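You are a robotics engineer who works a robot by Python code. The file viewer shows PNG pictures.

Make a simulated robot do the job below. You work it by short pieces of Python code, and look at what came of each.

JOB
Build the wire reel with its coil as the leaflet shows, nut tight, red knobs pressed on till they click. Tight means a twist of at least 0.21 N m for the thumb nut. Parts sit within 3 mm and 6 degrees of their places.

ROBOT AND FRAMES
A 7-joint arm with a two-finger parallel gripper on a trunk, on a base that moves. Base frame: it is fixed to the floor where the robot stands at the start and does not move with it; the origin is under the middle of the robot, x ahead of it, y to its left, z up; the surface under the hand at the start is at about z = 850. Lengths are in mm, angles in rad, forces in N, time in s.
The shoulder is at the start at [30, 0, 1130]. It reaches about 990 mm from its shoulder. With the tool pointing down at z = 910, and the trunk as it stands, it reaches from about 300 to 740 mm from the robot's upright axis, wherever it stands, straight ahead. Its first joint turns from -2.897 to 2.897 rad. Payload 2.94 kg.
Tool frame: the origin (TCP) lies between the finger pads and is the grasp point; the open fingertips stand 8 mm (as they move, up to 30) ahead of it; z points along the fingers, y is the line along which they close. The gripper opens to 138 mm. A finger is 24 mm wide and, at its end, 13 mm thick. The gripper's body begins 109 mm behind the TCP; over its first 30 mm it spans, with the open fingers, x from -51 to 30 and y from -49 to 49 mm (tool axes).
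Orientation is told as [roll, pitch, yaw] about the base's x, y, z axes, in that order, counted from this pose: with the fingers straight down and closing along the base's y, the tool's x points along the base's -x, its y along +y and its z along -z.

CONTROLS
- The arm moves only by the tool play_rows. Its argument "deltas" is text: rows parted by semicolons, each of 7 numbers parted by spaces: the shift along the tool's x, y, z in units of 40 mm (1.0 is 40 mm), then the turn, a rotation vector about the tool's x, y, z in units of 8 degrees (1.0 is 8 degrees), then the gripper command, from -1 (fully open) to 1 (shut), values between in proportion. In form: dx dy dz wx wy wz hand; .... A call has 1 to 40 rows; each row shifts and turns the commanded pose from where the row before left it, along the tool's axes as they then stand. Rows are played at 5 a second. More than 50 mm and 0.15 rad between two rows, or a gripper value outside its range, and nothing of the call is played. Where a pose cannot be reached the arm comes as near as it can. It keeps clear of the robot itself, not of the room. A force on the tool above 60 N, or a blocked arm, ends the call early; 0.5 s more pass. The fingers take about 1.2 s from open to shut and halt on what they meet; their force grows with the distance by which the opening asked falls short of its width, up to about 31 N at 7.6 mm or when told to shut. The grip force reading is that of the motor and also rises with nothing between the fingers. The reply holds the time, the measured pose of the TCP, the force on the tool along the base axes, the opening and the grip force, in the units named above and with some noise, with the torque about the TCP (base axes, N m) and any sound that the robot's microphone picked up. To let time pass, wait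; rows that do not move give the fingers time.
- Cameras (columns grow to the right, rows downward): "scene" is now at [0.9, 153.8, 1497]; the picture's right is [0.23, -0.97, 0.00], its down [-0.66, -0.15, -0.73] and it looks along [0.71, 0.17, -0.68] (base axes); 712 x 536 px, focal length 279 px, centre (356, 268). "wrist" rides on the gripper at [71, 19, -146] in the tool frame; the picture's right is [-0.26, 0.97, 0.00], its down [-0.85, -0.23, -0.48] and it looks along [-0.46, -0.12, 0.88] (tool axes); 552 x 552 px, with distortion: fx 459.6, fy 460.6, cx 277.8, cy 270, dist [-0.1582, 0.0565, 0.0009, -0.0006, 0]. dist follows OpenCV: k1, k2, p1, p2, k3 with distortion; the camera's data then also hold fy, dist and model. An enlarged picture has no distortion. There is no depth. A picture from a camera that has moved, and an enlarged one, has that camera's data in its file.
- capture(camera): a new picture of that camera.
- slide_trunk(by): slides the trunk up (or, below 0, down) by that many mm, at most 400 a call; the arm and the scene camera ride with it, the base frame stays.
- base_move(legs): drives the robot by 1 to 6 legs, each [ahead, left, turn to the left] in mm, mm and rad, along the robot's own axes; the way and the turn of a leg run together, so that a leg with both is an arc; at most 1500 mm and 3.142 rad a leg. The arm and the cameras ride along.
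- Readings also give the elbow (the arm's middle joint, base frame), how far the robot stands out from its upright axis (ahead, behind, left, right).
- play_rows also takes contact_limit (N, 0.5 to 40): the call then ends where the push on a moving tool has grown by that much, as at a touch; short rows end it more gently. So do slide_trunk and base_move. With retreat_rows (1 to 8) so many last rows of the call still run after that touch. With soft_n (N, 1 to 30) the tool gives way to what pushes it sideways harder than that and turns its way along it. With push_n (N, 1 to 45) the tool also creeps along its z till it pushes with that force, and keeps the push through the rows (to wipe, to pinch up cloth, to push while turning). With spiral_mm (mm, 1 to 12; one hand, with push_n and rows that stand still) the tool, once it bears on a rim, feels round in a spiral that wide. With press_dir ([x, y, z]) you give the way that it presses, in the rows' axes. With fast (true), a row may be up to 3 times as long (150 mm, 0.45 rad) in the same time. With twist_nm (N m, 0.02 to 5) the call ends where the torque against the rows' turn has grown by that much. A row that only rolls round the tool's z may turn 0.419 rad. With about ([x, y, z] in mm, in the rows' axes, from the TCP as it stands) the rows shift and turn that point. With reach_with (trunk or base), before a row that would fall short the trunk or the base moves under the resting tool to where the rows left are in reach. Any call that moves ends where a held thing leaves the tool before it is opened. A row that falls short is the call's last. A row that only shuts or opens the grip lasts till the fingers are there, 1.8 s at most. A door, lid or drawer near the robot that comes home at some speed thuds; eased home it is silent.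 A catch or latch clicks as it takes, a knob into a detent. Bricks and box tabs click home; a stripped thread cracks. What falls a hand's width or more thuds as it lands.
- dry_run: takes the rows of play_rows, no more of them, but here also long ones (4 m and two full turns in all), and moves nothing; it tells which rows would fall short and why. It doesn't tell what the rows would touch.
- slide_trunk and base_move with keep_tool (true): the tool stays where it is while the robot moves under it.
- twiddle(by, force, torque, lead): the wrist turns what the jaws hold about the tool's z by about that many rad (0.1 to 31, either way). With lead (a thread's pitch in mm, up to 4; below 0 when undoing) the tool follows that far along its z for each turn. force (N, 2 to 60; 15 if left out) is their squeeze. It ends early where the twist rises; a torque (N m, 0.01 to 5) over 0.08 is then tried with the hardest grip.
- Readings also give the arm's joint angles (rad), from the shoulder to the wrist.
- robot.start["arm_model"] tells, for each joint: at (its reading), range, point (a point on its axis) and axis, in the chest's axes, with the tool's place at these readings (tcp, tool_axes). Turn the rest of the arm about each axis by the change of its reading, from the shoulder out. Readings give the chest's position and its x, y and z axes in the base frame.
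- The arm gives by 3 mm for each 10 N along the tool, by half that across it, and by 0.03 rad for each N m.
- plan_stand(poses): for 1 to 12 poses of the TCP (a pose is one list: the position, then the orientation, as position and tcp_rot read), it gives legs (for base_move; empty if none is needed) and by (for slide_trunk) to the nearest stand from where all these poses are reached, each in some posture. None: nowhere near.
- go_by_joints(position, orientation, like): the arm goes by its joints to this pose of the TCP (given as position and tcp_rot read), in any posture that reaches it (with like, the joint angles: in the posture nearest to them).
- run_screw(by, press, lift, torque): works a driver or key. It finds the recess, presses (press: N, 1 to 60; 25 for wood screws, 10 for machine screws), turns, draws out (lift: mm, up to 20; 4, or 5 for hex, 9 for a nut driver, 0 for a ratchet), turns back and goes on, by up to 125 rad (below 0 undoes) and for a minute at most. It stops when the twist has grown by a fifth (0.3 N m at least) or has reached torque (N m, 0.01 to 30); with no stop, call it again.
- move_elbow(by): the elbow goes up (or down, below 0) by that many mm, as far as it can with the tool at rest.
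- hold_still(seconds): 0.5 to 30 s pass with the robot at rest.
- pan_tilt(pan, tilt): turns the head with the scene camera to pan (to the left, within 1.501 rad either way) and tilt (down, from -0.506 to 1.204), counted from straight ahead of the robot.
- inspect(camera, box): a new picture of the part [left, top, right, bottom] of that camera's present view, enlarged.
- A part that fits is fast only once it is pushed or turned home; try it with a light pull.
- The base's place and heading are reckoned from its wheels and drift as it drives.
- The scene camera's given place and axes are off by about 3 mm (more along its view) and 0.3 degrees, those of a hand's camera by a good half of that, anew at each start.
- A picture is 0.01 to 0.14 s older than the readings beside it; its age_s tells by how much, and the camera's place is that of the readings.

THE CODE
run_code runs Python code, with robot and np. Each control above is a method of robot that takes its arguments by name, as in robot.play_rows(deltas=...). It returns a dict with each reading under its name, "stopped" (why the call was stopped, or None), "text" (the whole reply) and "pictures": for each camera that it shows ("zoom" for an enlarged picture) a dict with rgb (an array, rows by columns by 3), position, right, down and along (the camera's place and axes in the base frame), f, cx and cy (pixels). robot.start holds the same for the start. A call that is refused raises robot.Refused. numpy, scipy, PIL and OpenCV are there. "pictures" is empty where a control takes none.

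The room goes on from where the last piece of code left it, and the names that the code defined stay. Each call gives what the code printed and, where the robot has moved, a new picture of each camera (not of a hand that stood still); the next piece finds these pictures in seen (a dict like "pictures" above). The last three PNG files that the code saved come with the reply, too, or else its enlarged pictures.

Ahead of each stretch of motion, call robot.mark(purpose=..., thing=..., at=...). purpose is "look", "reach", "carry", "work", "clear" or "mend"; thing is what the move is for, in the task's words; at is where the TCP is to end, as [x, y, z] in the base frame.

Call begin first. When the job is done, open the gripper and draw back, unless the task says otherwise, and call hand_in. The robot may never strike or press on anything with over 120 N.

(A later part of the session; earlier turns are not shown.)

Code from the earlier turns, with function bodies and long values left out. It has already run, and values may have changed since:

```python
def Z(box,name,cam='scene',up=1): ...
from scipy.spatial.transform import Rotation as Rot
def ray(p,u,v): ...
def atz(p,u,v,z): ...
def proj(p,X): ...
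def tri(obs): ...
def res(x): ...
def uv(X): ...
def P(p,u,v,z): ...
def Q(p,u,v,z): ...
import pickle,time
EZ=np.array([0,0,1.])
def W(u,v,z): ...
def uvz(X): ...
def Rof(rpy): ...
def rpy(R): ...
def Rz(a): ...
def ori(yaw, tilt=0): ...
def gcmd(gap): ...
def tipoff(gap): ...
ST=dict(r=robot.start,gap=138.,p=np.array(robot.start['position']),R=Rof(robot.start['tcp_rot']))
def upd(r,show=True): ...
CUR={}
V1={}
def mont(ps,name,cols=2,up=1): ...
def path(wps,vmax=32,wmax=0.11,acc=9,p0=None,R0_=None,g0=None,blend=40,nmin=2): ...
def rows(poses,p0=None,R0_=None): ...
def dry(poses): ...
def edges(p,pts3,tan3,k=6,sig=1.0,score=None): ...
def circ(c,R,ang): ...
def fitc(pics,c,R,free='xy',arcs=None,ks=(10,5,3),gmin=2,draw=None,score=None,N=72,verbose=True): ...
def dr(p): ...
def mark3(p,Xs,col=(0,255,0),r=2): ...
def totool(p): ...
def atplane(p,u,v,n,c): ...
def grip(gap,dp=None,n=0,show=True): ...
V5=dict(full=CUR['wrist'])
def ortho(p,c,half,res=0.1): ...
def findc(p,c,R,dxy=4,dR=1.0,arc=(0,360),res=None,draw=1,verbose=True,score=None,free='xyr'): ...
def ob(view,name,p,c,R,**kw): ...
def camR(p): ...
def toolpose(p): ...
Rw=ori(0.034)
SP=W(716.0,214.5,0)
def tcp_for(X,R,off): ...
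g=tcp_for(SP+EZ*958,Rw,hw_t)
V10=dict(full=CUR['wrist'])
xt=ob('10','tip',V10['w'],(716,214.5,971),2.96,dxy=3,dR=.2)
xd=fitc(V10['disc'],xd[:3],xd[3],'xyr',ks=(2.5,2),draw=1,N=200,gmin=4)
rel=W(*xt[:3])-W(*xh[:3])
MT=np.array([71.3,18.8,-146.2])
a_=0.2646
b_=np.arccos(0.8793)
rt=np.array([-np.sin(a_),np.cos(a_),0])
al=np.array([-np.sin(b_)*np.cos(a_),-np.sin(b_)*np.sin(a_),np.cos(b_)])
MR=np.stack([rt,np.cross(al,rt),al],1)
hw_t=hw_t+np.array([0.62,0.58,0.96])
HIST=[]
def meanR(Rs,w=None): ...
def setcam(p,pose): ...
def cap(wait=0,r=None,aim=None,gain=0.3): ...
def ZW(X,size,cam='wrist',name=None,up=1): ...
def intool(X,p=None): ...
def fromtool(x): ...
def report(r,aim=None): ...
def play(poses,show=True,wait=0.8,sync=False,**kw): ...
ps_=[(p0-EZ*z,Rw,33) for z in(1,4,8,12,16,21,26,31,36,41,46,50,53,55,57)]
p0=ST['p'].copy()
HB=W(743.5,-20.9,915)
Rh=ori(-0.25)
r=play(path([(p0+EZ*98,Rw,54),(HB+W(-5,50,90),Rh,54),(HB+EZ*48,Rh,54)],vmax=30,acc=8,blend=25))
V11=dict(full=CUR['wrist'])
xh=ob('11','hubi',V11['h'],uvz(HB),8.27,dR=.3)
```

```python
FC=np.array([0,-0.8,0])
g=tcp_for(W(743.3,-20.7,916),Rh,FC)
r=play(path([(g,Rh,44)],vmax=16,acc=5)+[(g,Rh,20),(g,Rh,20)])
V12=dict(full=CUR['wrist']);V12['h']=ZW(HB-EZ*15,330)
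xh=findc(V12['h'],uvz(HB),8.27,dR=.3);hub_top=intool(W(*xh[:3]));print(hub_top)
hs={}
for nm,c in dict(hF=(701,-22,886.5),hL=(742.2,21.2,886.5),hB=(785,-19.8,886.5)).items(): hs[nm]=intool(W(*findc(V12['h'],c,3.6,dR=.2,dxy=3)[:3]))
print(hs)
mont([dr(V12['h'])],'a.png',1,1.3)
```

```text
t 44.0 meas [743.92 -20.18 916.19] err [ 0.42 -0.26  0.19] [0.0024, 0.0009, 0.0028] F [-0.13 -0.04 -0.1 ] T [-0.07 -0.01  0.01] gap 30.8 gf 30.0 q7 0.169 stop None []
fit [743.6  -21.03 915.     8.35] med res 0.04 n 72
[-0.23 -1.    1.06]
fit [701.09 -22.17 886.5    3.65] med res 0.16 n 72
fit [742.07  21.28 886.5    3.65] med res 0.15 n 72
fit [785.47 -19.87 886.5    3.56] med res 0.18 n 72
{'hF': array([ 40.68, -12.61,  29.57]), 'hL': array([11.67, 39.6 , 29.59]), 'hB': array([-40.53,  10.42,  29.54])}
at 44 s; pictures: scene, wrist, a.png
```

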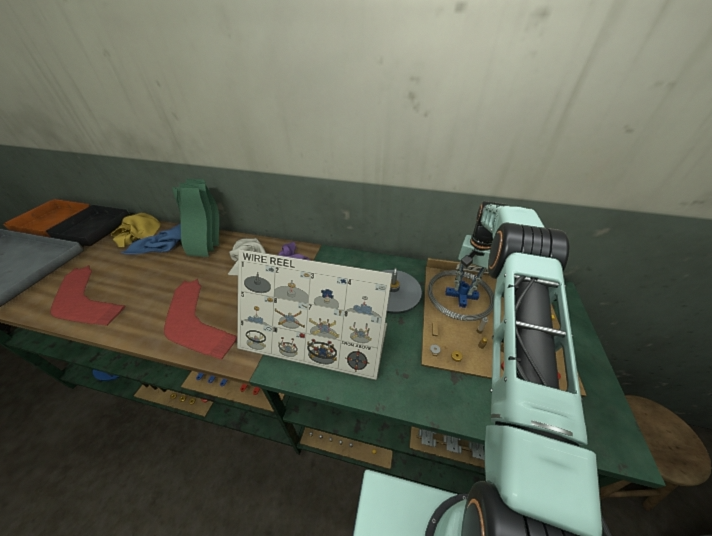

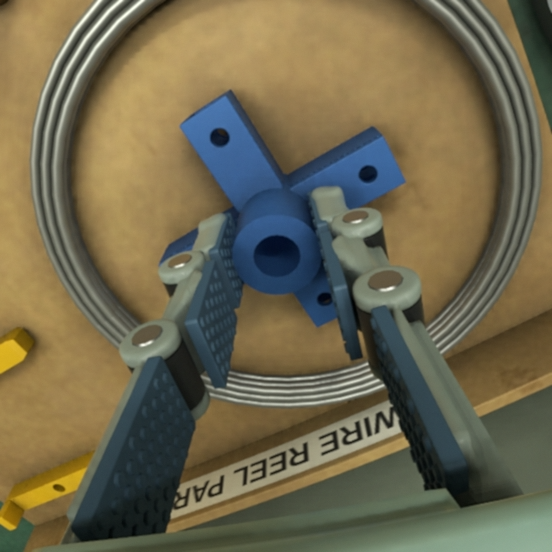

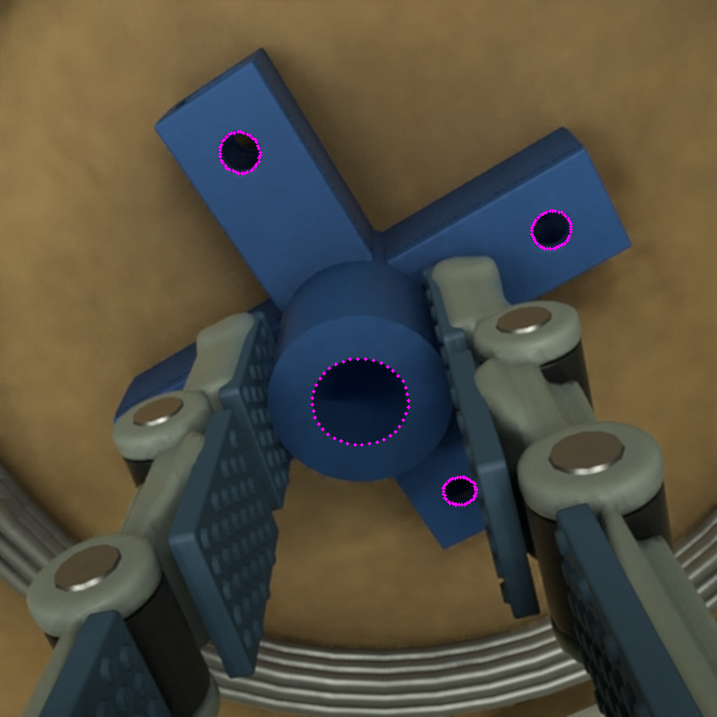

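```python
hub_t=np.array([0.3,-0.93,51.3])
SP=W(715.3,215.0,0);Rh2=ori(-0.25+0.524-0.028)
robot.mark(purpose='carry',thing='hub',at=(SP+EZ*951).tolist())
p0=ST['p'].copy();g=tcp_for(SP+EZ*982,Rh2,hub_t)
r=play(path([(p0+W(0,0,55),Rh,20),(W(725,100,1040),ori(0.05),None),(g+EZ*12,Rh2,None),(g,Rh2,None)],vmax=28,acc=7,blend=25))
V13=dict(full=CUR['wrist']);V13['h']=ZW(fromtool([5,0,25]),330);V13['disc']=ZW(SP+EZ*869,330)
def fitdisc(p,arc=(100,260),z=869.5):
    x=findc(p,(*uvz(SP)[:2],z),100,dxy=4,dR=1.5,arc=arc,draw=None,verbose=False);x=fitc(p,x[:3],x[3],'xyr',ks=(2.5,2),draw=1,N=200,gmin=4,verbose=False)
    k=100.04/x[3];c=p['position']+(W(*x[:3])-p['position'])*k
    print('disc',x,'scaled',uvz(c));return c
cd=fitdisc(V13['disc'])
xh=findc(V13['h'],uvz(fromtool([0.3,-.93,0.2])),8.3,dR=.3,dxy=2);print(intool(W(*xh[:3])))
for nm in hs: print(intool(W(*findc(V13['h'],uvz(fromtool(hs[nm])),3.6,dR=.2,dxy=2,verbose=False)[:3]))-hs[nm])
print('hub bottom',uvz(fromtool(hub_t)))
mont([dr(V13['disc']),ZW(SP+EZ*975,70,'scene')],'a.png',2,1.3)
```

```text
t 47.5 meas [ 714.06  216.94 1032.13] err [-1.3   0.96 -1.17] [-0.0011, -0.0048, 0.0008] F [ 0.02 -0.32 -1.8 ] T [ 0.01  0.03 -0.01] gap 30.8 gf 30.4 q7 0.063 stop None []
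disc [714.93 214.5  869.5  100.19] scaled [714.81 214.5  869.97]
fit [ 715.01  215.36 1032.75    8.28] med res 0.05 n 72
[ 0.18 -0.88  0.2 ]
[ 0.06  0.03 -0.  ]
[ 0.02  0.04 -0.  ]
[ 0.01  0.07 -0.  ]
hub bottom [714.98 215.27 981.65]
at 47 s; pictures: scene, wrist, a.png
```

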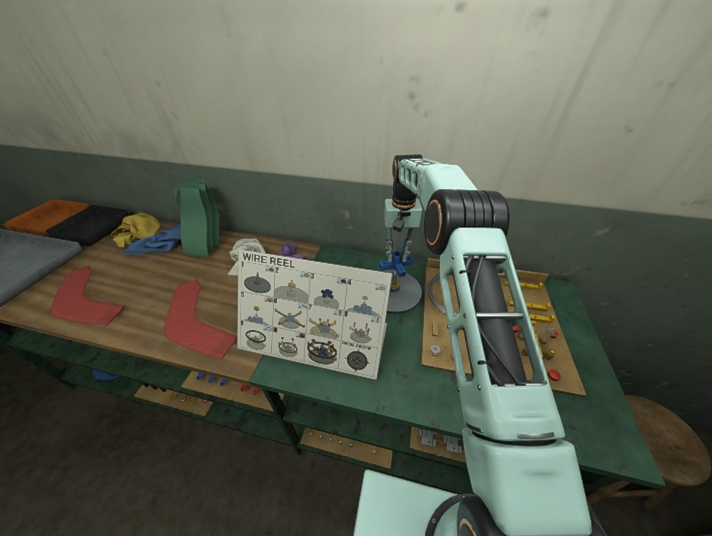

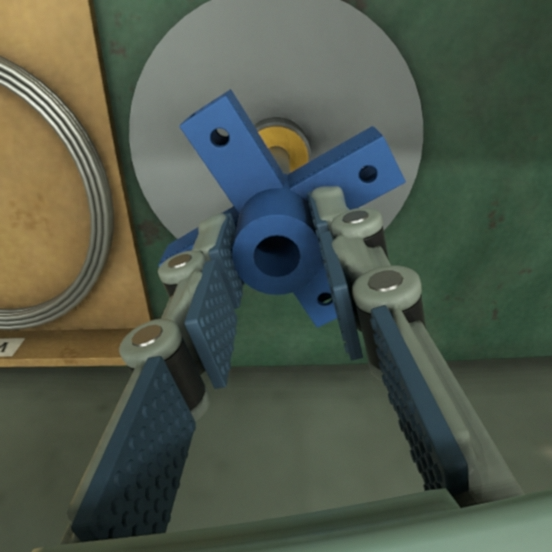

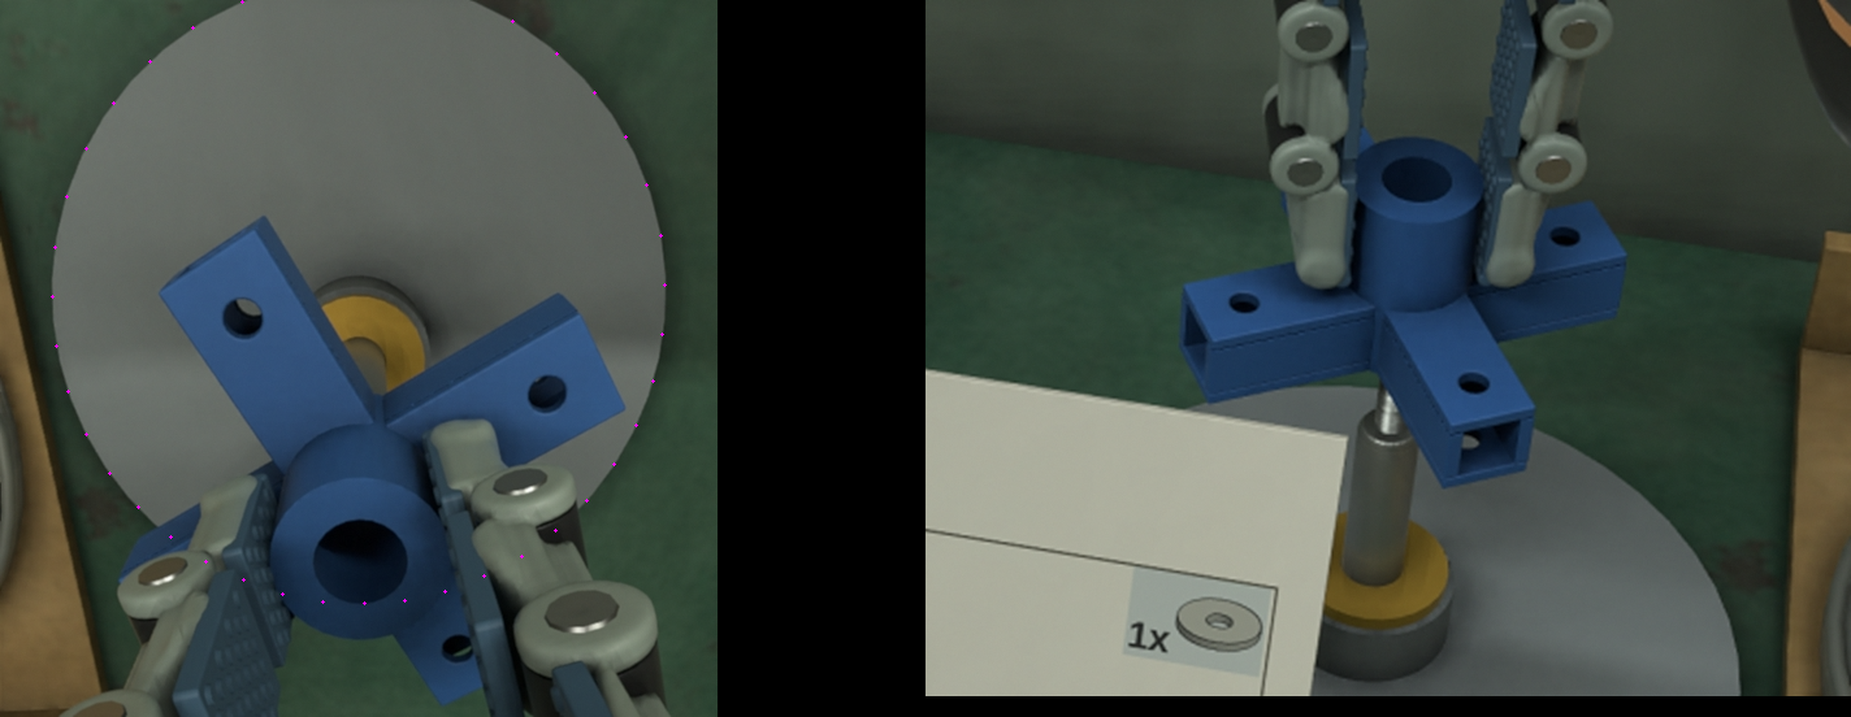

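```python
SP=W(714.85,214.7,0)
g=tcp_for(SP+EZ*981.6,Rh2,hub_t)
zs=[1]+list(np.arange(6,80,5))+[80,82,83.5,85,86]
r=play([(g-EZ*z,Rh2,20) for z in zs],contact_limit=7)
print('hub bottom',uvz(fromtool(hub_t)))
mont([ZW(SP+EZ*950,170),ZW(SP+EZ*925,70,'scene')],'a.png',2,1.3)
```

```text
t 51.8 meas [715.04 216.01 950.  ] err [0.13 0.34 3.1 ] [-0.0015, 0.0036, 0.0016] F [-1.68 -1.33  3.  ] T [0.02 0.08 0.04] gap 30.8 gf 29.9 q7 0.063 stop None []
hub bottom [714.79 214.96 898.7 ]
at 52 s; pictures: scene, wrist, a.png
```

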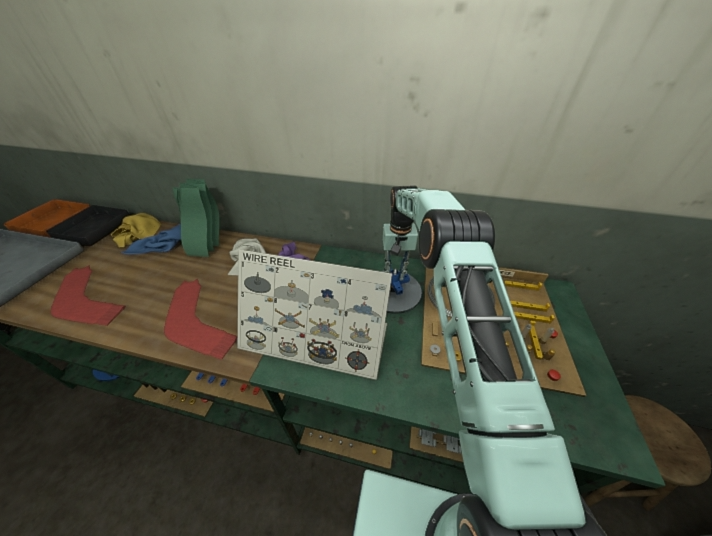

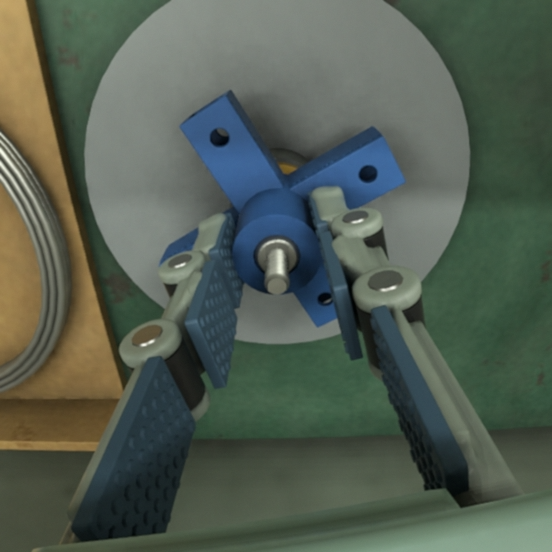

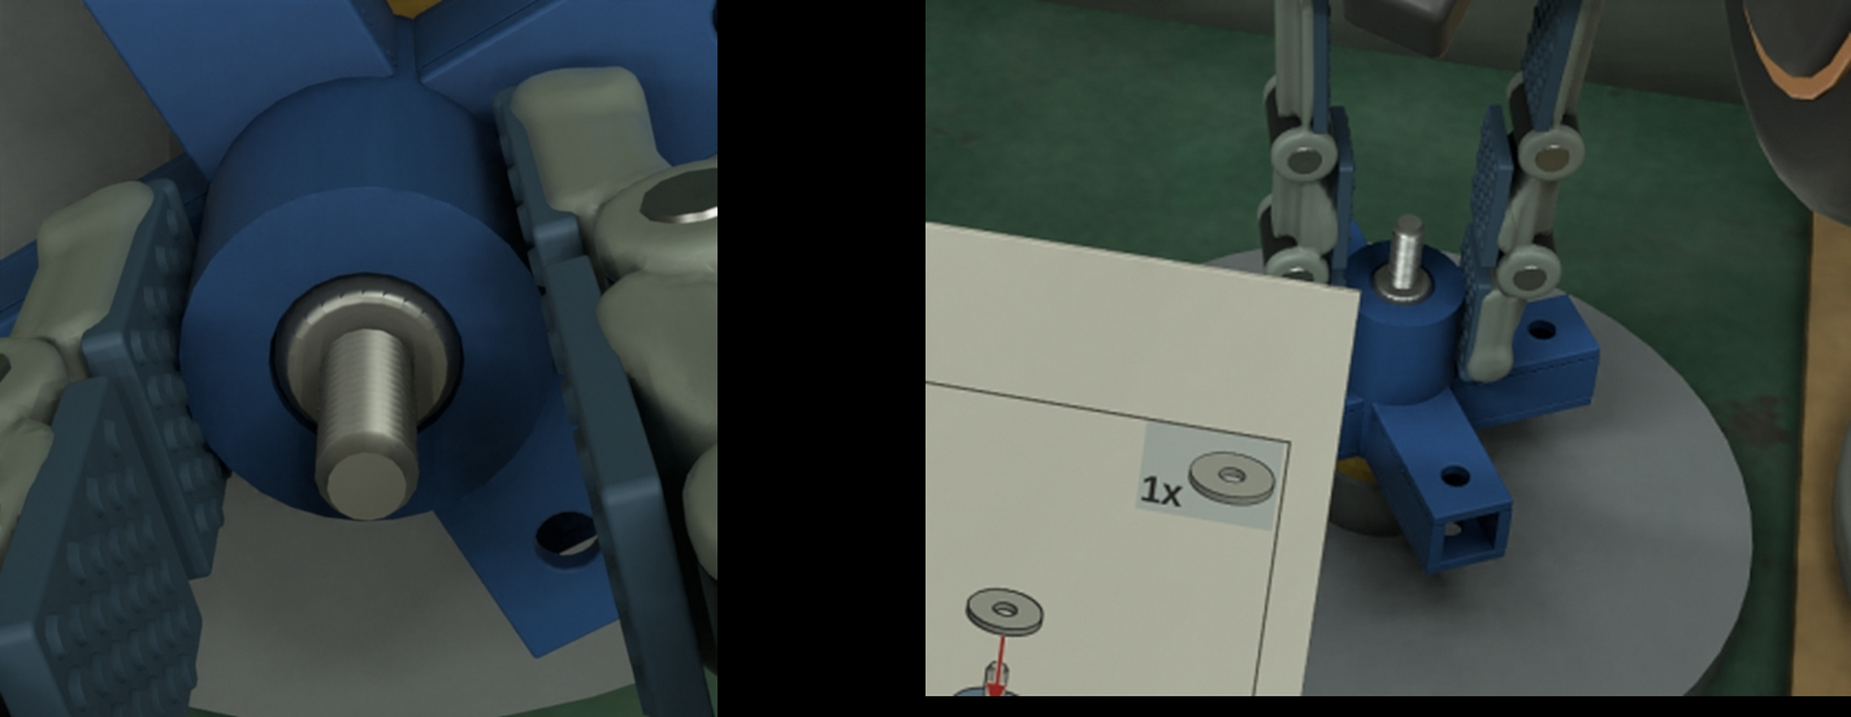

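```python
xt=findc(ZW(SP+EZ*965,100),(*uvz(SP)[:2],971.5),2.97,dxy=3,dR=.2,draw=None)
p0=ST['p'].copy();R_=ST['R']
robot.mark(purpose='clear',thing='hub',at=(p0+EZ*60).tolist())
r=play([(p0+EZ*2,R_,34),(p0+EZ*3,R_,44)],wait=0,show=False)
SW=W(502.7,61.3,877.5)
robot.mark(purpose='reach',thing='steel washer',at=(SW+EZ*17).tolist())
r=play(path([(p0+EZ*65,R_,44),(W(600,90,1000),Rw,44),(SW+EZ*50,Rw,44)],vmax=30,acc=8,blend=30))
V14=dict(full=CUR['wrist']);V14['w']=ZW(SW,120)
def sized(p,c,R,Rtrue,**kw):
    x=findc(p,c,R,**kw);X=p['position']+(W(*x[:3])-p['position'])*Rtrue/x[3];print('   scaled',uvz(X),'tool',intool(X,p));return X
Xo=sized(V14['w'],uvz(SW),14,14.0,dR=.3,arc=(-100,100));xi=findc(V14['w'],uvz(Xo),4.3,dR=.2,dxy=1)
V14['n']=ZW(W(494,1,881),110)
mont([dr(V14['w']),V14['n']],'a.png',2)
```

```text
fit [714.78 215.25 971.5    2.95] med res 0.24 n 72
t 55.9 meas [502.67  60.59 926.62] err [-0.03 -0.71 -0.88] [0.0016, -0.002, -0.0021] F [ 0.36 -0.19  0.3 ] T [-0.01  0.   -0.02] gap 44.1 gf 0.1 q7 0.061 stop None []
fit [503.11  61.93 877.5   13.97] med res 0.22 n 72
   scaled [503.25  61.9  877.11] tool [-0.56  0.77 50.12]
fit [503.29  61.91 877.11   4.35] med res 0.08 n 72
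at 56 s; pictures: scene, wrist, a.png
```

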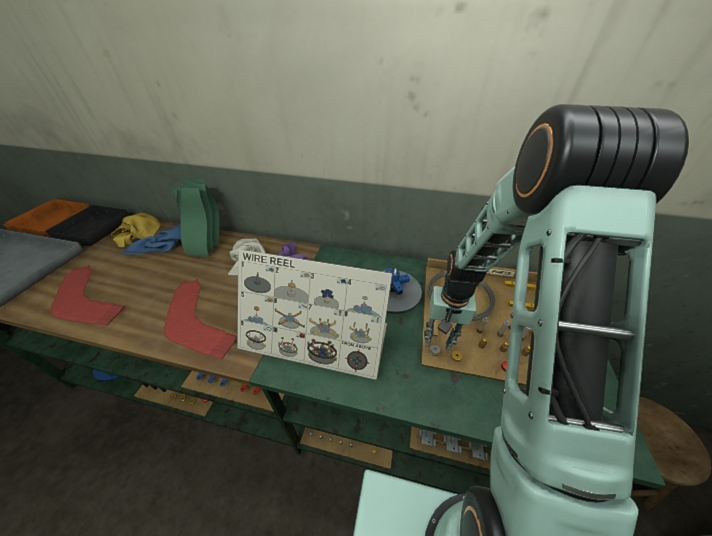

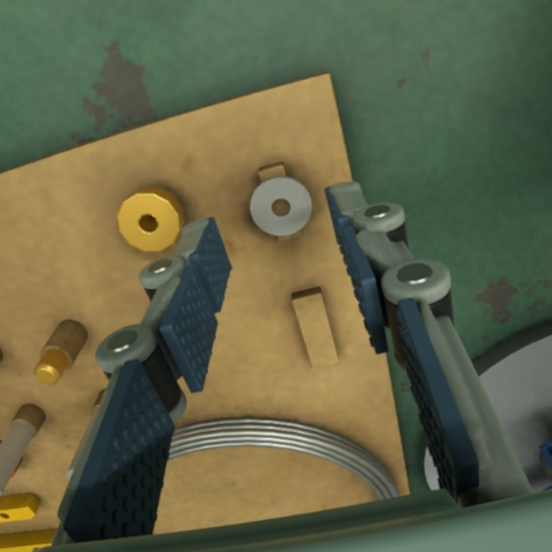

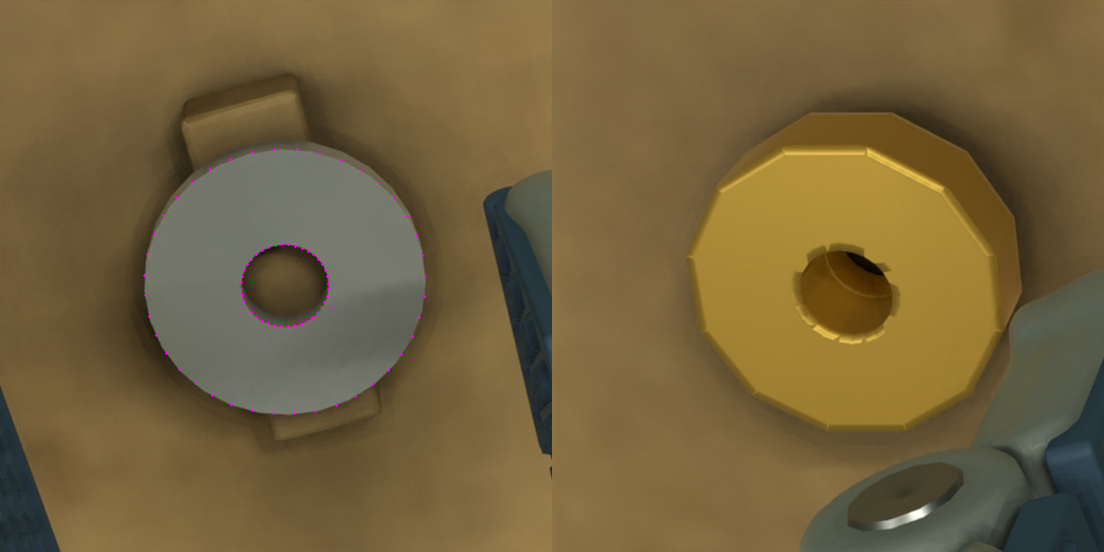

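```python
g=tcp_for(Xo,Rw,[0,-0.85,17.0])
r=play(path([(g,Rw,38)],vmax=14,acc=5)+[(g,Rw,21),(g,Rw,21)])
p=ZW(Xo,130);Xo2=sized(p,uvz(Xo),14,14.0,dR=.3,arc=(-45,45));xi=findc(p,uvz(Xo2),4.3,dR=.2,dxy=1);sw_t=intool(W(*xi[:3]));print(sw_t)
mont([dr(p)],'a.png',1)
if 26<r['finger_gap']<29 and r['grasp_force']>10:
    robot.mark(purpose='carry',thing='steel washer',at=(SP+EZ*973).tolist())
    p0=ST['p'].copy();g=tcp_for(SP+EZ*982,Rw,sw_t)
    r=play(path([(p0+W(0,0,60),Rw,21),(W(625,120,1005),None,None),(g+W(-12,-6,14),None,None),(g,None,None)],vmax=28,acc=7,blend=25))
    V15=dict(full=CUR['wrist']);V15['w']=ZW(fromtool(sw_t+[0,0,5]),130);V15['disc']=ZW(SP+EZ*869,370)
    cd=fitdisc(V15['disc']);xi=findc(V15['w'],uvz(fromtool(sw_t)),4.3,dR=.2,dxy=1.5);print(intool(W(*xi[:3])))
    mont([dr(V15['w']),ZW(SP+EZ*970,50,'scene')],'b.png',2,1.3)
```

```text
t 58.1 meas [502.75  62.85 894.56] err [-0.47  0.1   0.45] [0.0013, -0.0018, -0.0017] F [ 0.49 -0.03 -0.42] T [ 0.01 -0.03  0.  ] gap 28.0 gf 24.0 q7 0.068 stop None []
fit [502.93  62.   877.11  13.91] med res 0.19 n 72
   scaled [503.37  61.89 876.11] tool [-0.25 -0.9  18.14]
fit [503.4   61.87 876.11   4.35] med res 0.07 n 72
[-0.28 -0.93 18.14]
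t 61.8 meas [713.94 215.49 999.94] err [-0.6  -0.13 -0.2 ] [0.001, -0.0004, -0.0018] F [-0.08 -1.12  0.2 ] T [-0.   -0.02  0.  ] gap 28.0 gf 24.5 q7 0.258 stop None []
disc [714.79 214.17 869.5  100.  ] scaled [714.81 214.16 869.4 ]
fit [714.66 214.67 981.94   4.35] med res 0.08 n 71
[-0.27 -0.93 18.14]
at 62 s; pictures: scene, wrist, a.png, b.png
```

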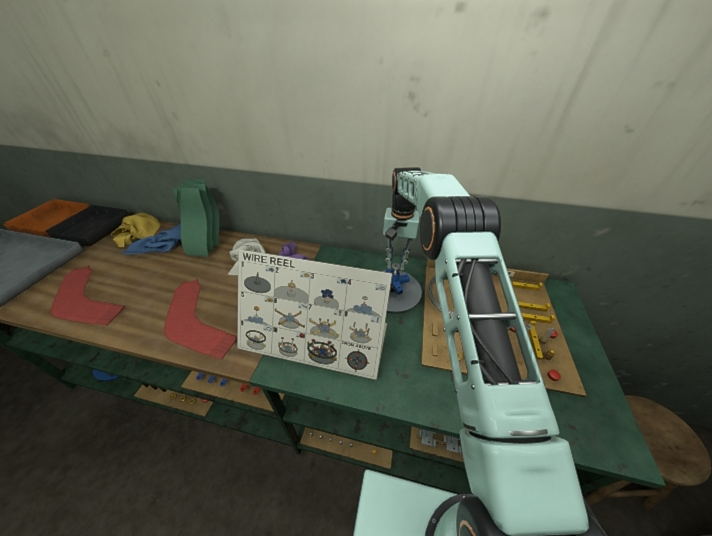

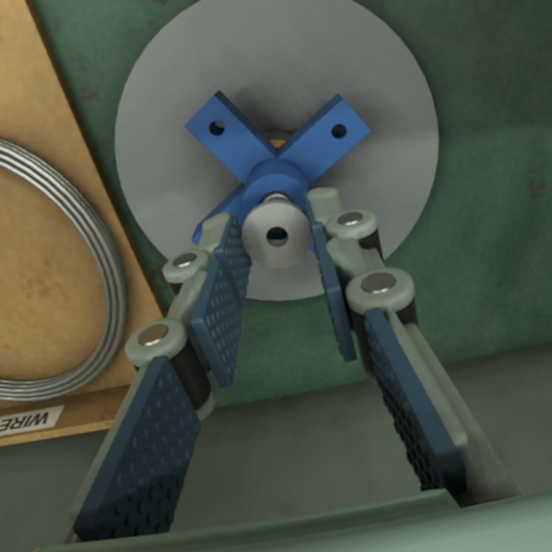

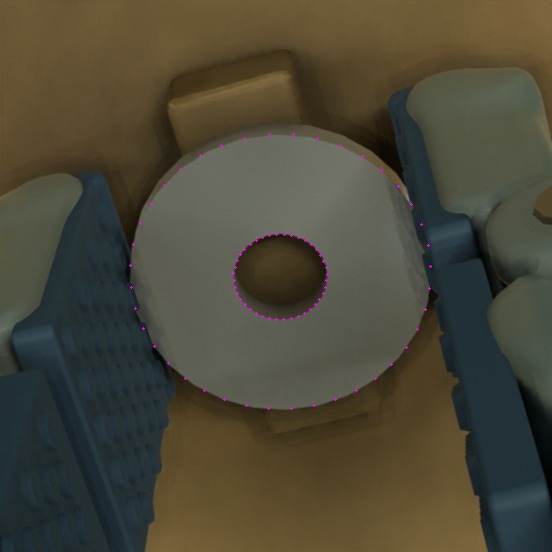

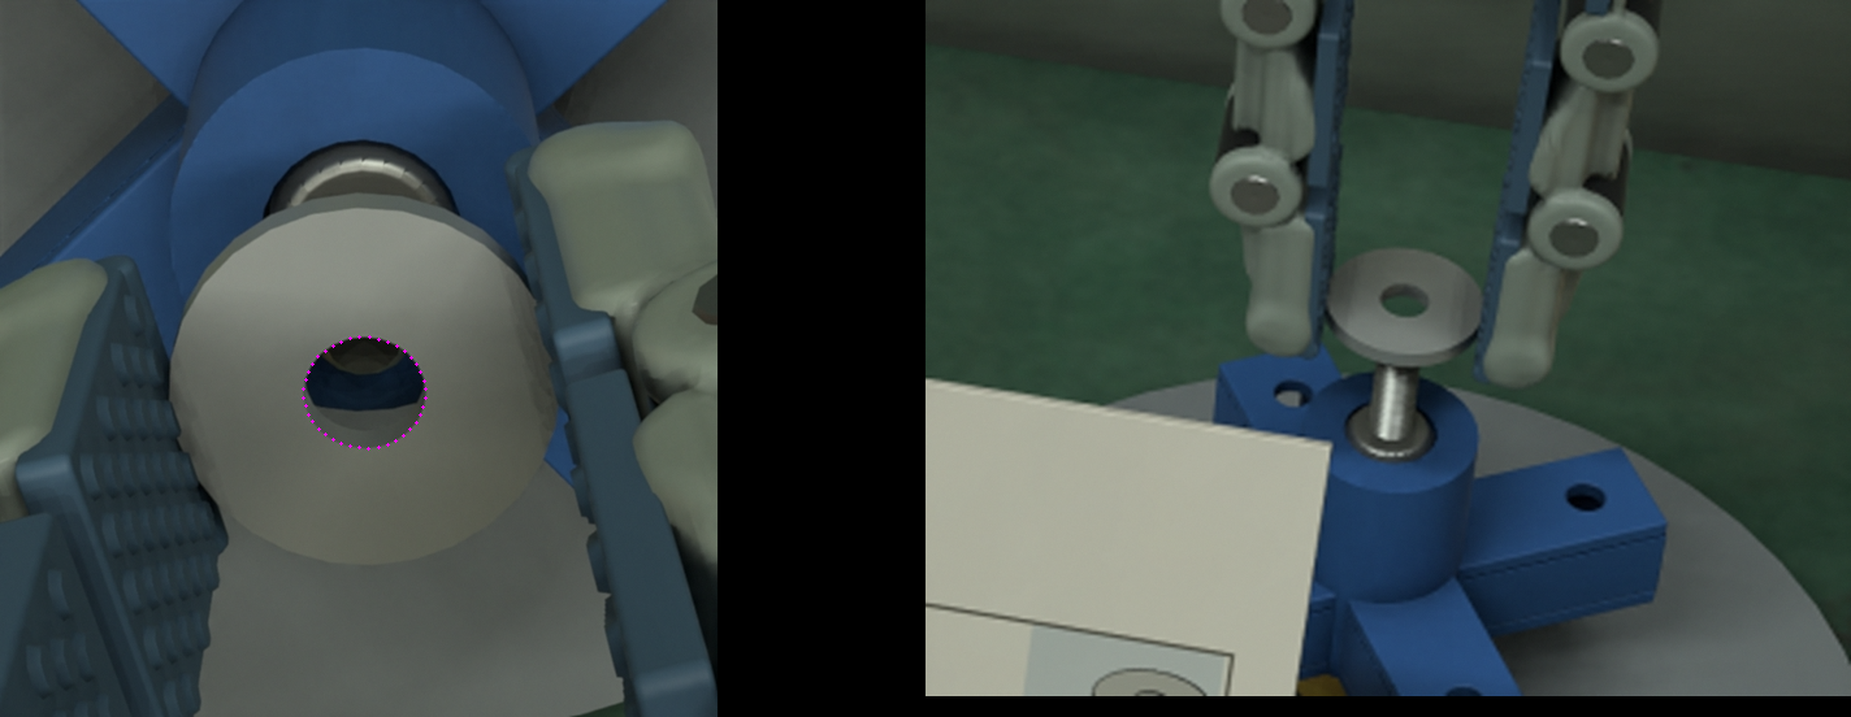

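```python
xo=findc(V15['w'],(714.8,214.5,950),16,dR=.3,dxy=2,arc=(110,250));xi2=findc(V15['w'],(714.8,214.5,950),8.3,dR=.2,dxy=2,arc=(130,230))
xt=findc(V15['w'],(714.8,214.5,971.3),2.96,dR=.1,dxy=1.5,arc=(-50,50),free='xy')
g=tcp_for(W(714.8,214.45,981.9),Rw,sw_t)
r=play([(g-EZ*z,Rw,21) for z in(1.5,4,6.5,9,11.5,14,18,22,24.5,25.5)],contact_limit=5)
print('washer top',uvz(fromtool(sw_t)))
mont([ZW(SP+EZ*960,130),ZW(SP+EZ*960,50,'scene')],'a.png',2,1.3)
```

```text
fit [714.77 214.32 950.    15.95] med res 0.18 n 72
fit [714.79 214.33 950.     8.34] med res 0.15 n 72
fit [714.87 214.67 971.3    3.06] med res 0.41 n 70
t 64.1 meas [714.42 215.82 975.03] err [-0.07  0.45  0.49] [-0.0002, -0.002, -0.0019] F [ 0.56 -0.66 -0.6 ] T [-0.01  0.   -0.02] gap 28.0 gf 24.3 q7 0.258 stop None []
washer top [714.79 214.58 956.55]
at 64 s; pictures: scene, wrist, a.png
```

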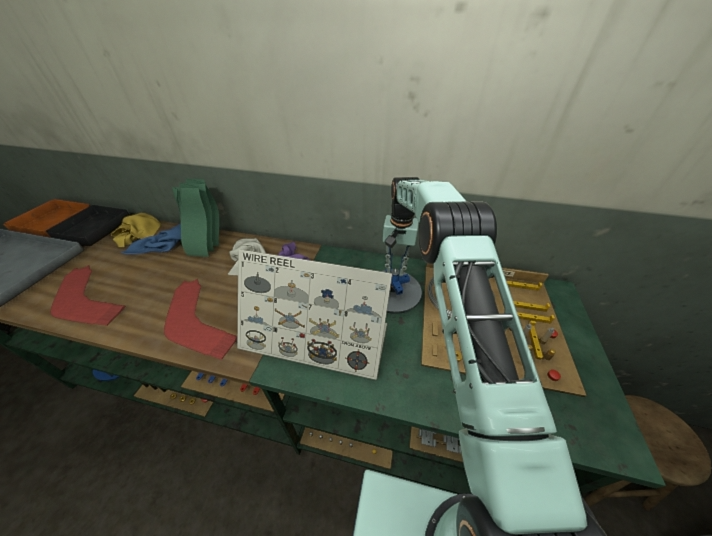

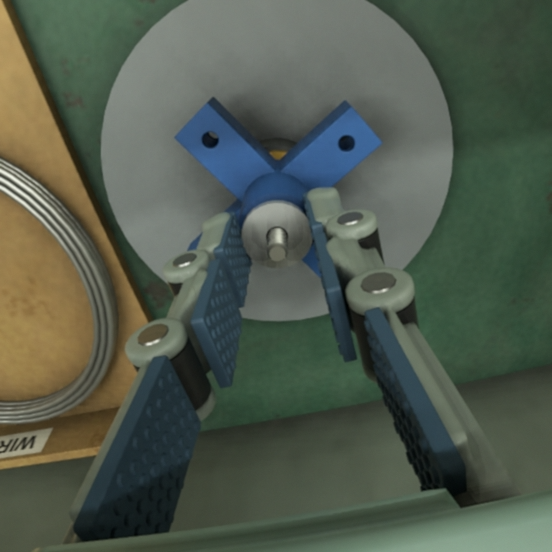

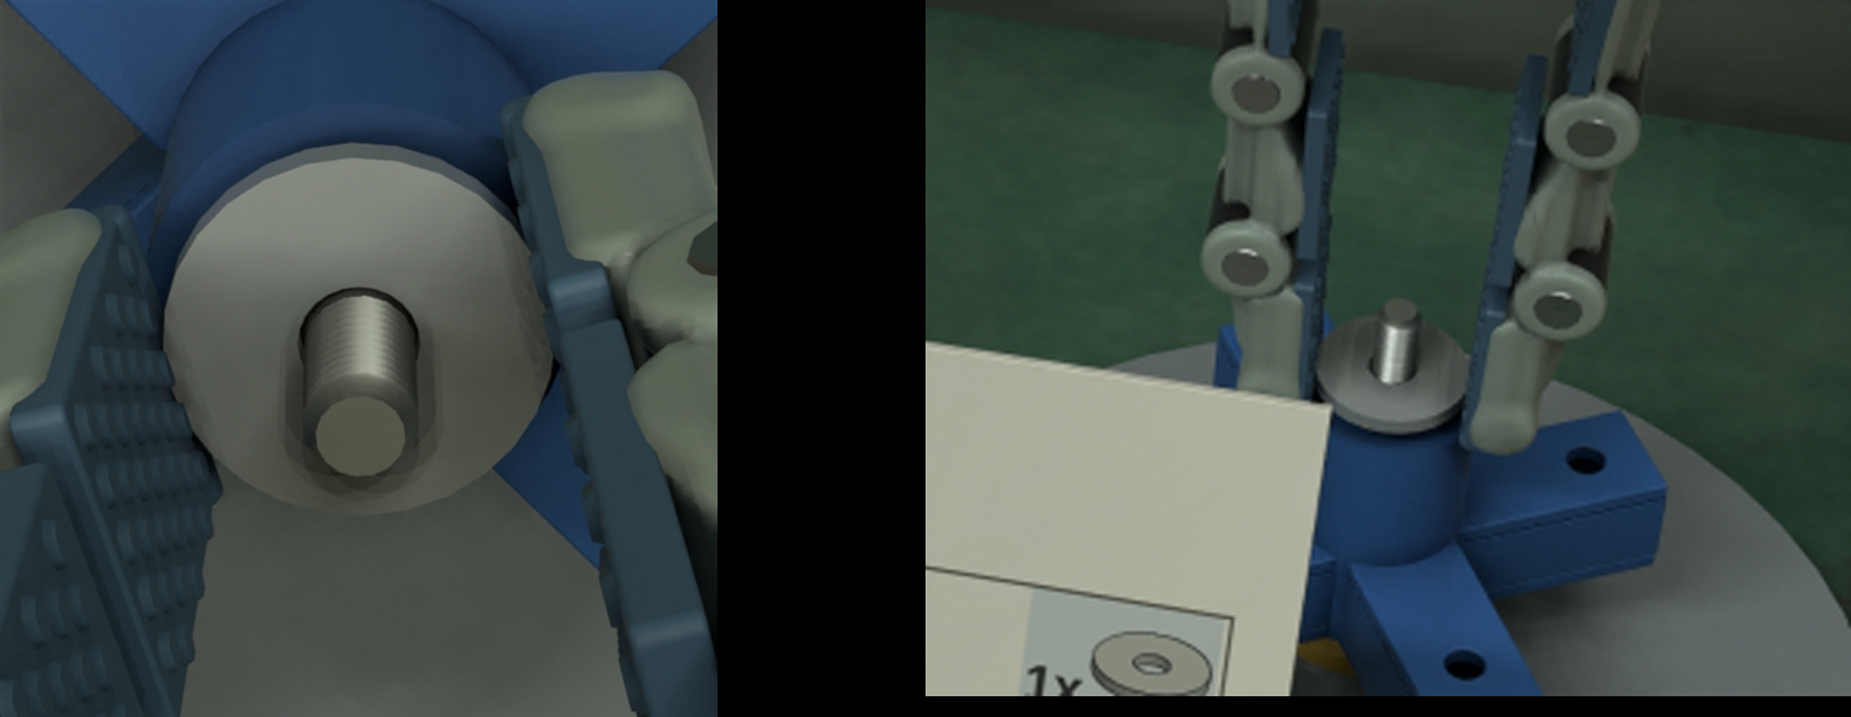

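```python
vs=[(783,149),(866,149),(944,187),(994,254),(1002,331),(972,395),(906,430),(828,428),(755,393),(703,333),(691,258),(719,191)]
P_=np.array([uvz(atz(V14['n'],u-552,v,881))[:2] for u,v in vs]);c=P_.mean(0);d=P_-c
an=np.angle(np.exp(12j*np.arctan2(d[:,1],d[:,0])).mean())/12;print(c,np.linalg.norm(d,axis=1).mean(),an)
# flats' normals at an+15deg+k*30deg ; closing axis = yaw+90deg
yn=(an+np.pi/12+np.pi/12)%(np.pi/6)-np.pi/12;print('yaw',yn)
p0=ST['p'].copy();R_=ST['R']
robot.mark(purpose='clear',thing='steel washer',at=(p0+EZ*40).tolist())
r=play([(p0,R_,34),(p0+EZ*1,R_,44)],wait=0,show=False)
NT=W(c[0],c[1],881);Rn=ori(yn)
robot.mark(purpose='reach',thing='thumb nut',at=(NT+EZ*13).tolist())
r=play(path([(p0+EZ*45,R_,46),(W(590,70,995),None,46),(NT+EZ*50,Rn,46)],vmax=30,acc=8,blend=30))
V16=dict(full=CUR['wrist']);V16['n']=ZW(NT,120)
mont([V16['n'],ZW(SP+EZ*950,50,'scene')],'a.png',2,1.3)
mont([ZW(NT-EZ*8,40,'scene')],'b.png',1,1)
```

```text
[495.29   1.58] 14.812155376160563 0.03683907396301745
yaw -0.22496031383613196
t 68.7 meas [494.91   2.   931.29] err [-0.39  0.42  0.29] [0.0008, -0.0002, 0.0001] F [-0.37 -1.04  0.2 ] T [-0.02  0.01  0.03] gap 45.6 gf 0.1 q7 0.122 stop None []
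at 69 s; pictures: scene, wrist, a.png, b.png
```

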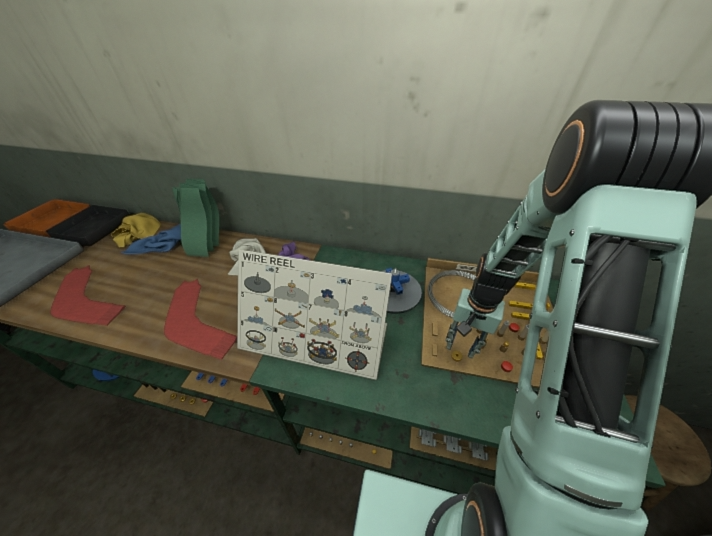

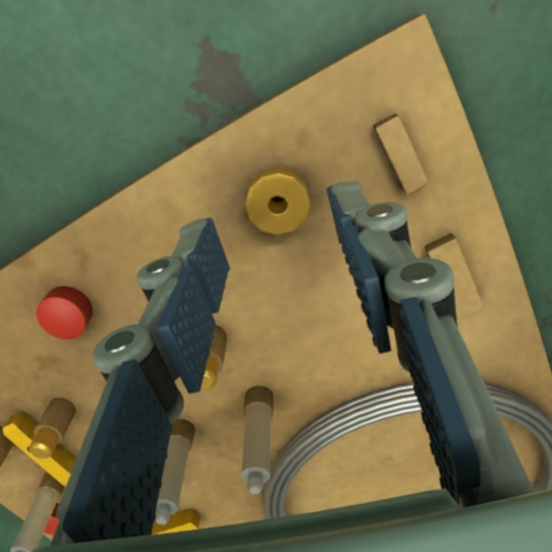

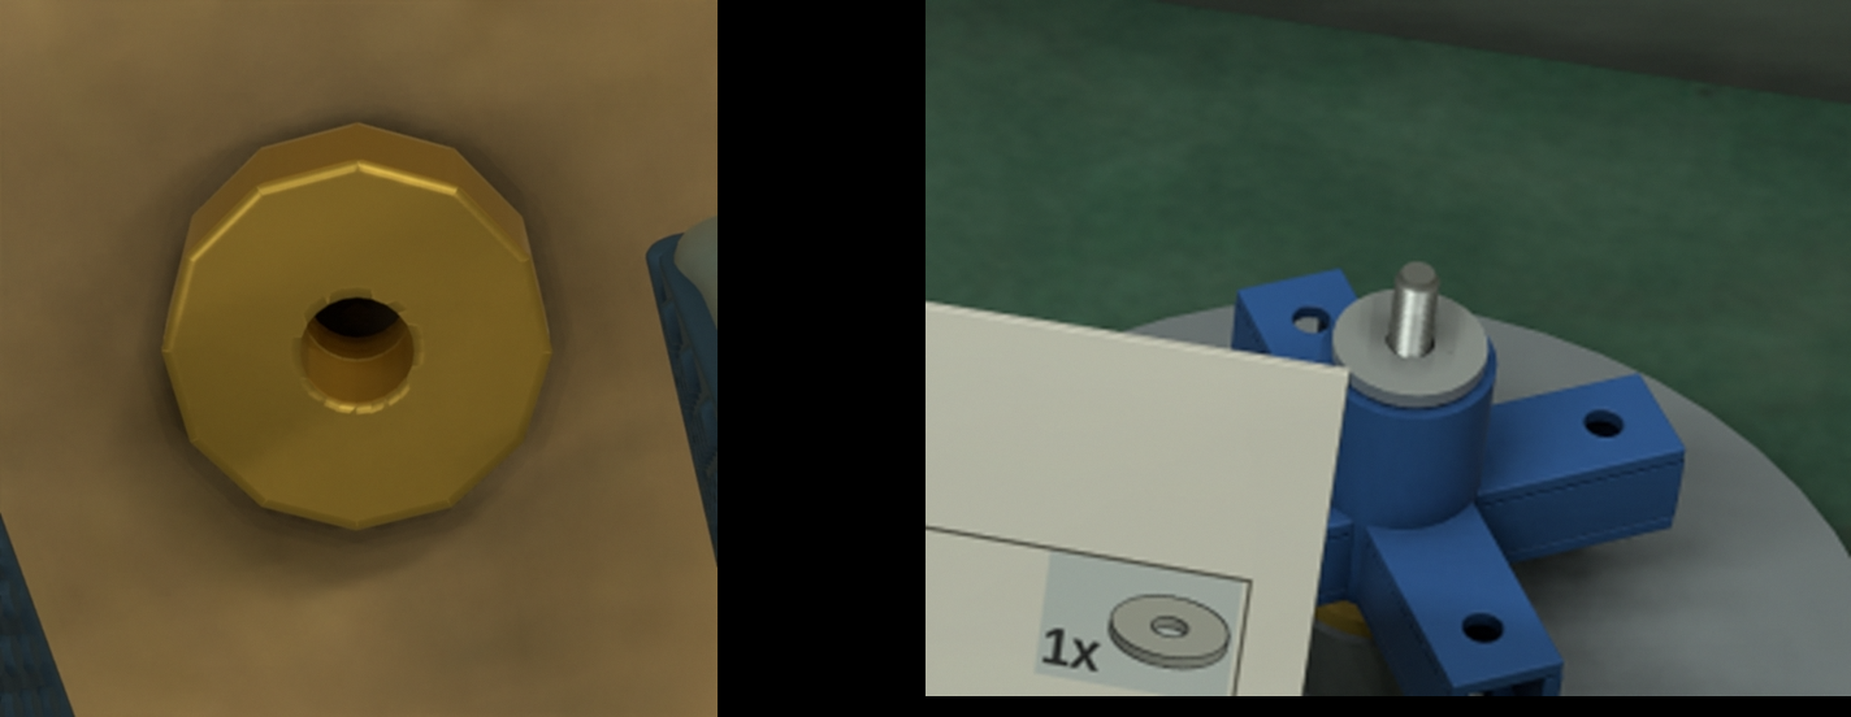

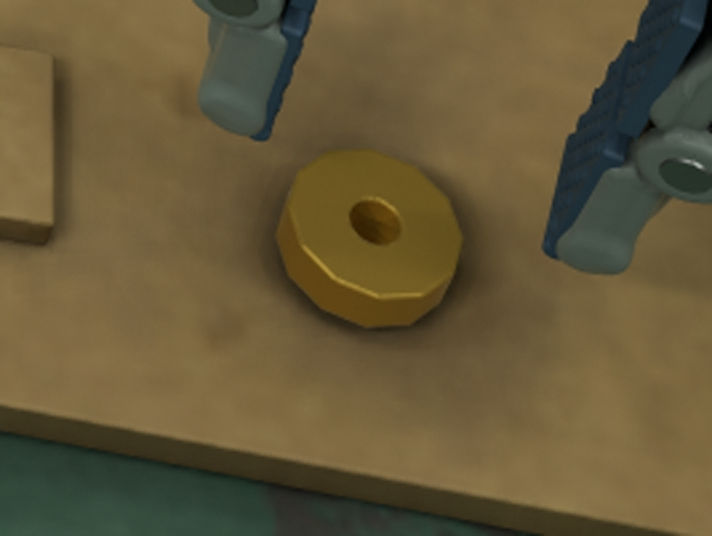

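```python
p=V16['n']
for z in(879,881,883):
    L,R_,Fv=[uvz(atz(p,u/1.3,v/1.3,z)) for u,v in[(163,351),(552,351),(357,530)]];c=(L+R_)/2;print(z,c,np.linalg.norm(L-R_)/2,np.linalg.norm(Fv-c))
x16=findc(p,(495.3,1.6,881),4.3,dR=.4,dxy=2,arc=(100,260))
x14=findc(V14['n'],(495.3,1.6,881),4.3,dR=.4,dxy=2,arc=(100,260))
x5=findc(V5['nut'],(494.3,1.2,881),4.3,dR=.4,dxy=2,arc=(30,190))
L,R_,Fv=[atz(p,u/1.3,v/1.3,880.4) for u,v in[(163,351),(552,351),(357,530)]];c=(L+R_)/2;nv=2*c-Fv
for v in(161,123):
    o,d=ray(p,357/1.3,v/1.3);t=((nv[:2]-o[:2])@d[:2])/(d[:2]@d[:2]);print(uvz(o+t*d))
# board height from block corners seen in two views
print(uvz(tri([(V16['full'],425,14),(V14['full'],330,74)])[0]),uvz(tri([(V16['full'],425,14),(V1['full'],531,82)])[0]))
mont([dr(p),dr(V14['n']),dr(V5['nut'])],'a.png',3)
```

```text
879 [494.88   1.32 879.  ] 15.042395498679845 15.124449874514799
881 [494.23   1.67 881.  ] 14.890676485719181 14.971903253417466
883 [493.57   2.02 883.  ] 14.738957472758536 14.819356632319971
fit [494.24   1.57 881.     4.35] med res 0.07 n 72
fit [495.16   1.42 881.     4.33] med res 0.15 n 72
fit [494.03   0.82 881.     4.39] med res 0.15 n 70
[481.15   8.59 880.85]
[481.15   8.59 870.72]
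[452.5   95.61 863.12] [451.94  94.03 868.04]
at 69 s; pictures: a.png
```

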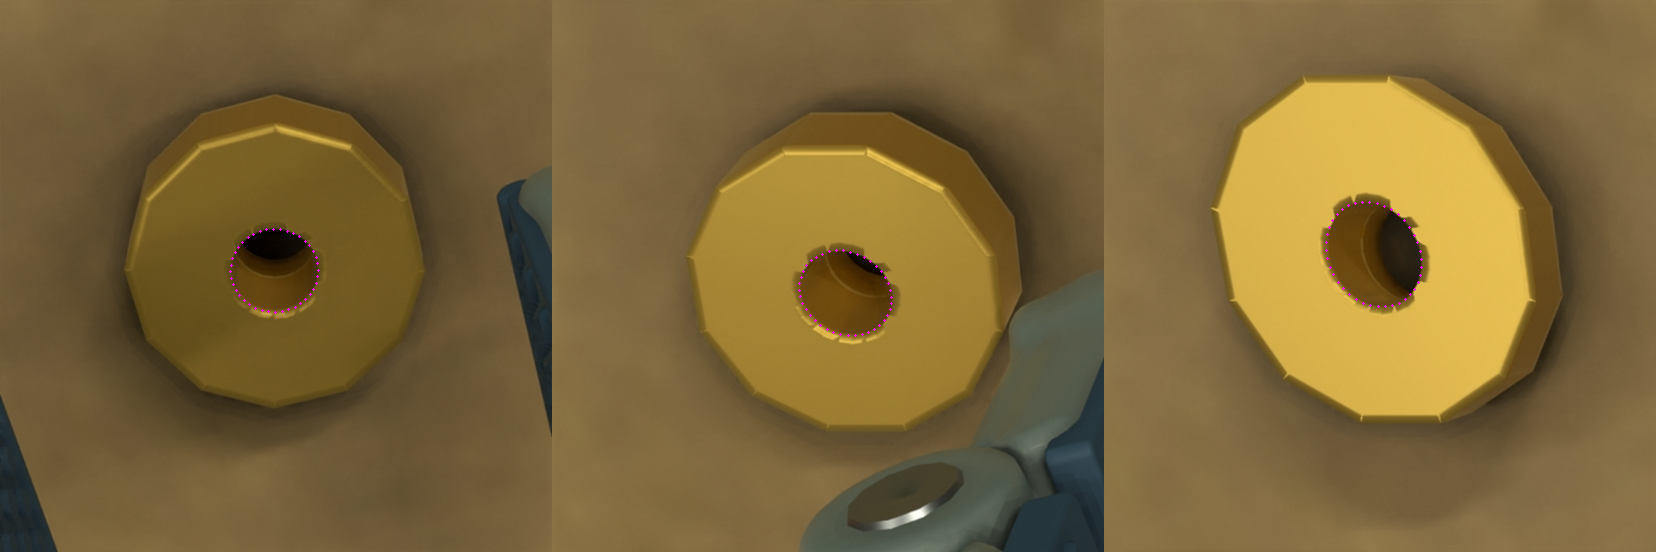

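```python
NT=W(494.55,1.5,880)
g=tcp_for(NT,Rn,[0.3,-0.93,14.0])
r=play(path([(g,Rn,39)],vmax=14,acc=5)+[(g,Rn,21),(g,Rn,21)])
p=ZW(NT,130);x=findc(p,uvz(NT),4.35,dR=.3,dxy=2,arc=(100,260));nut_t=intool(W(*x[:3]));print(nut_t)
mont([dr(p)],'a.png',1,1.5);V17=dict(n=p)
```

```text
t 71.1 meas [495.37   2.02 894.55] err [ 0.32 -0.32  0.55] [0.0, 0.0025, 0.0006] F [0.13 0.22 0.04] T [ 0.   -0.02  0.02] gap 29.1 gf 30.2 q7 0.119 stop None []
fit [495.22   1.22 880.     4.39] med res 0.11 n 72
[-0.31 -0.98 14.16]
at 71 s; pictures: scene, wrist, a.png
```

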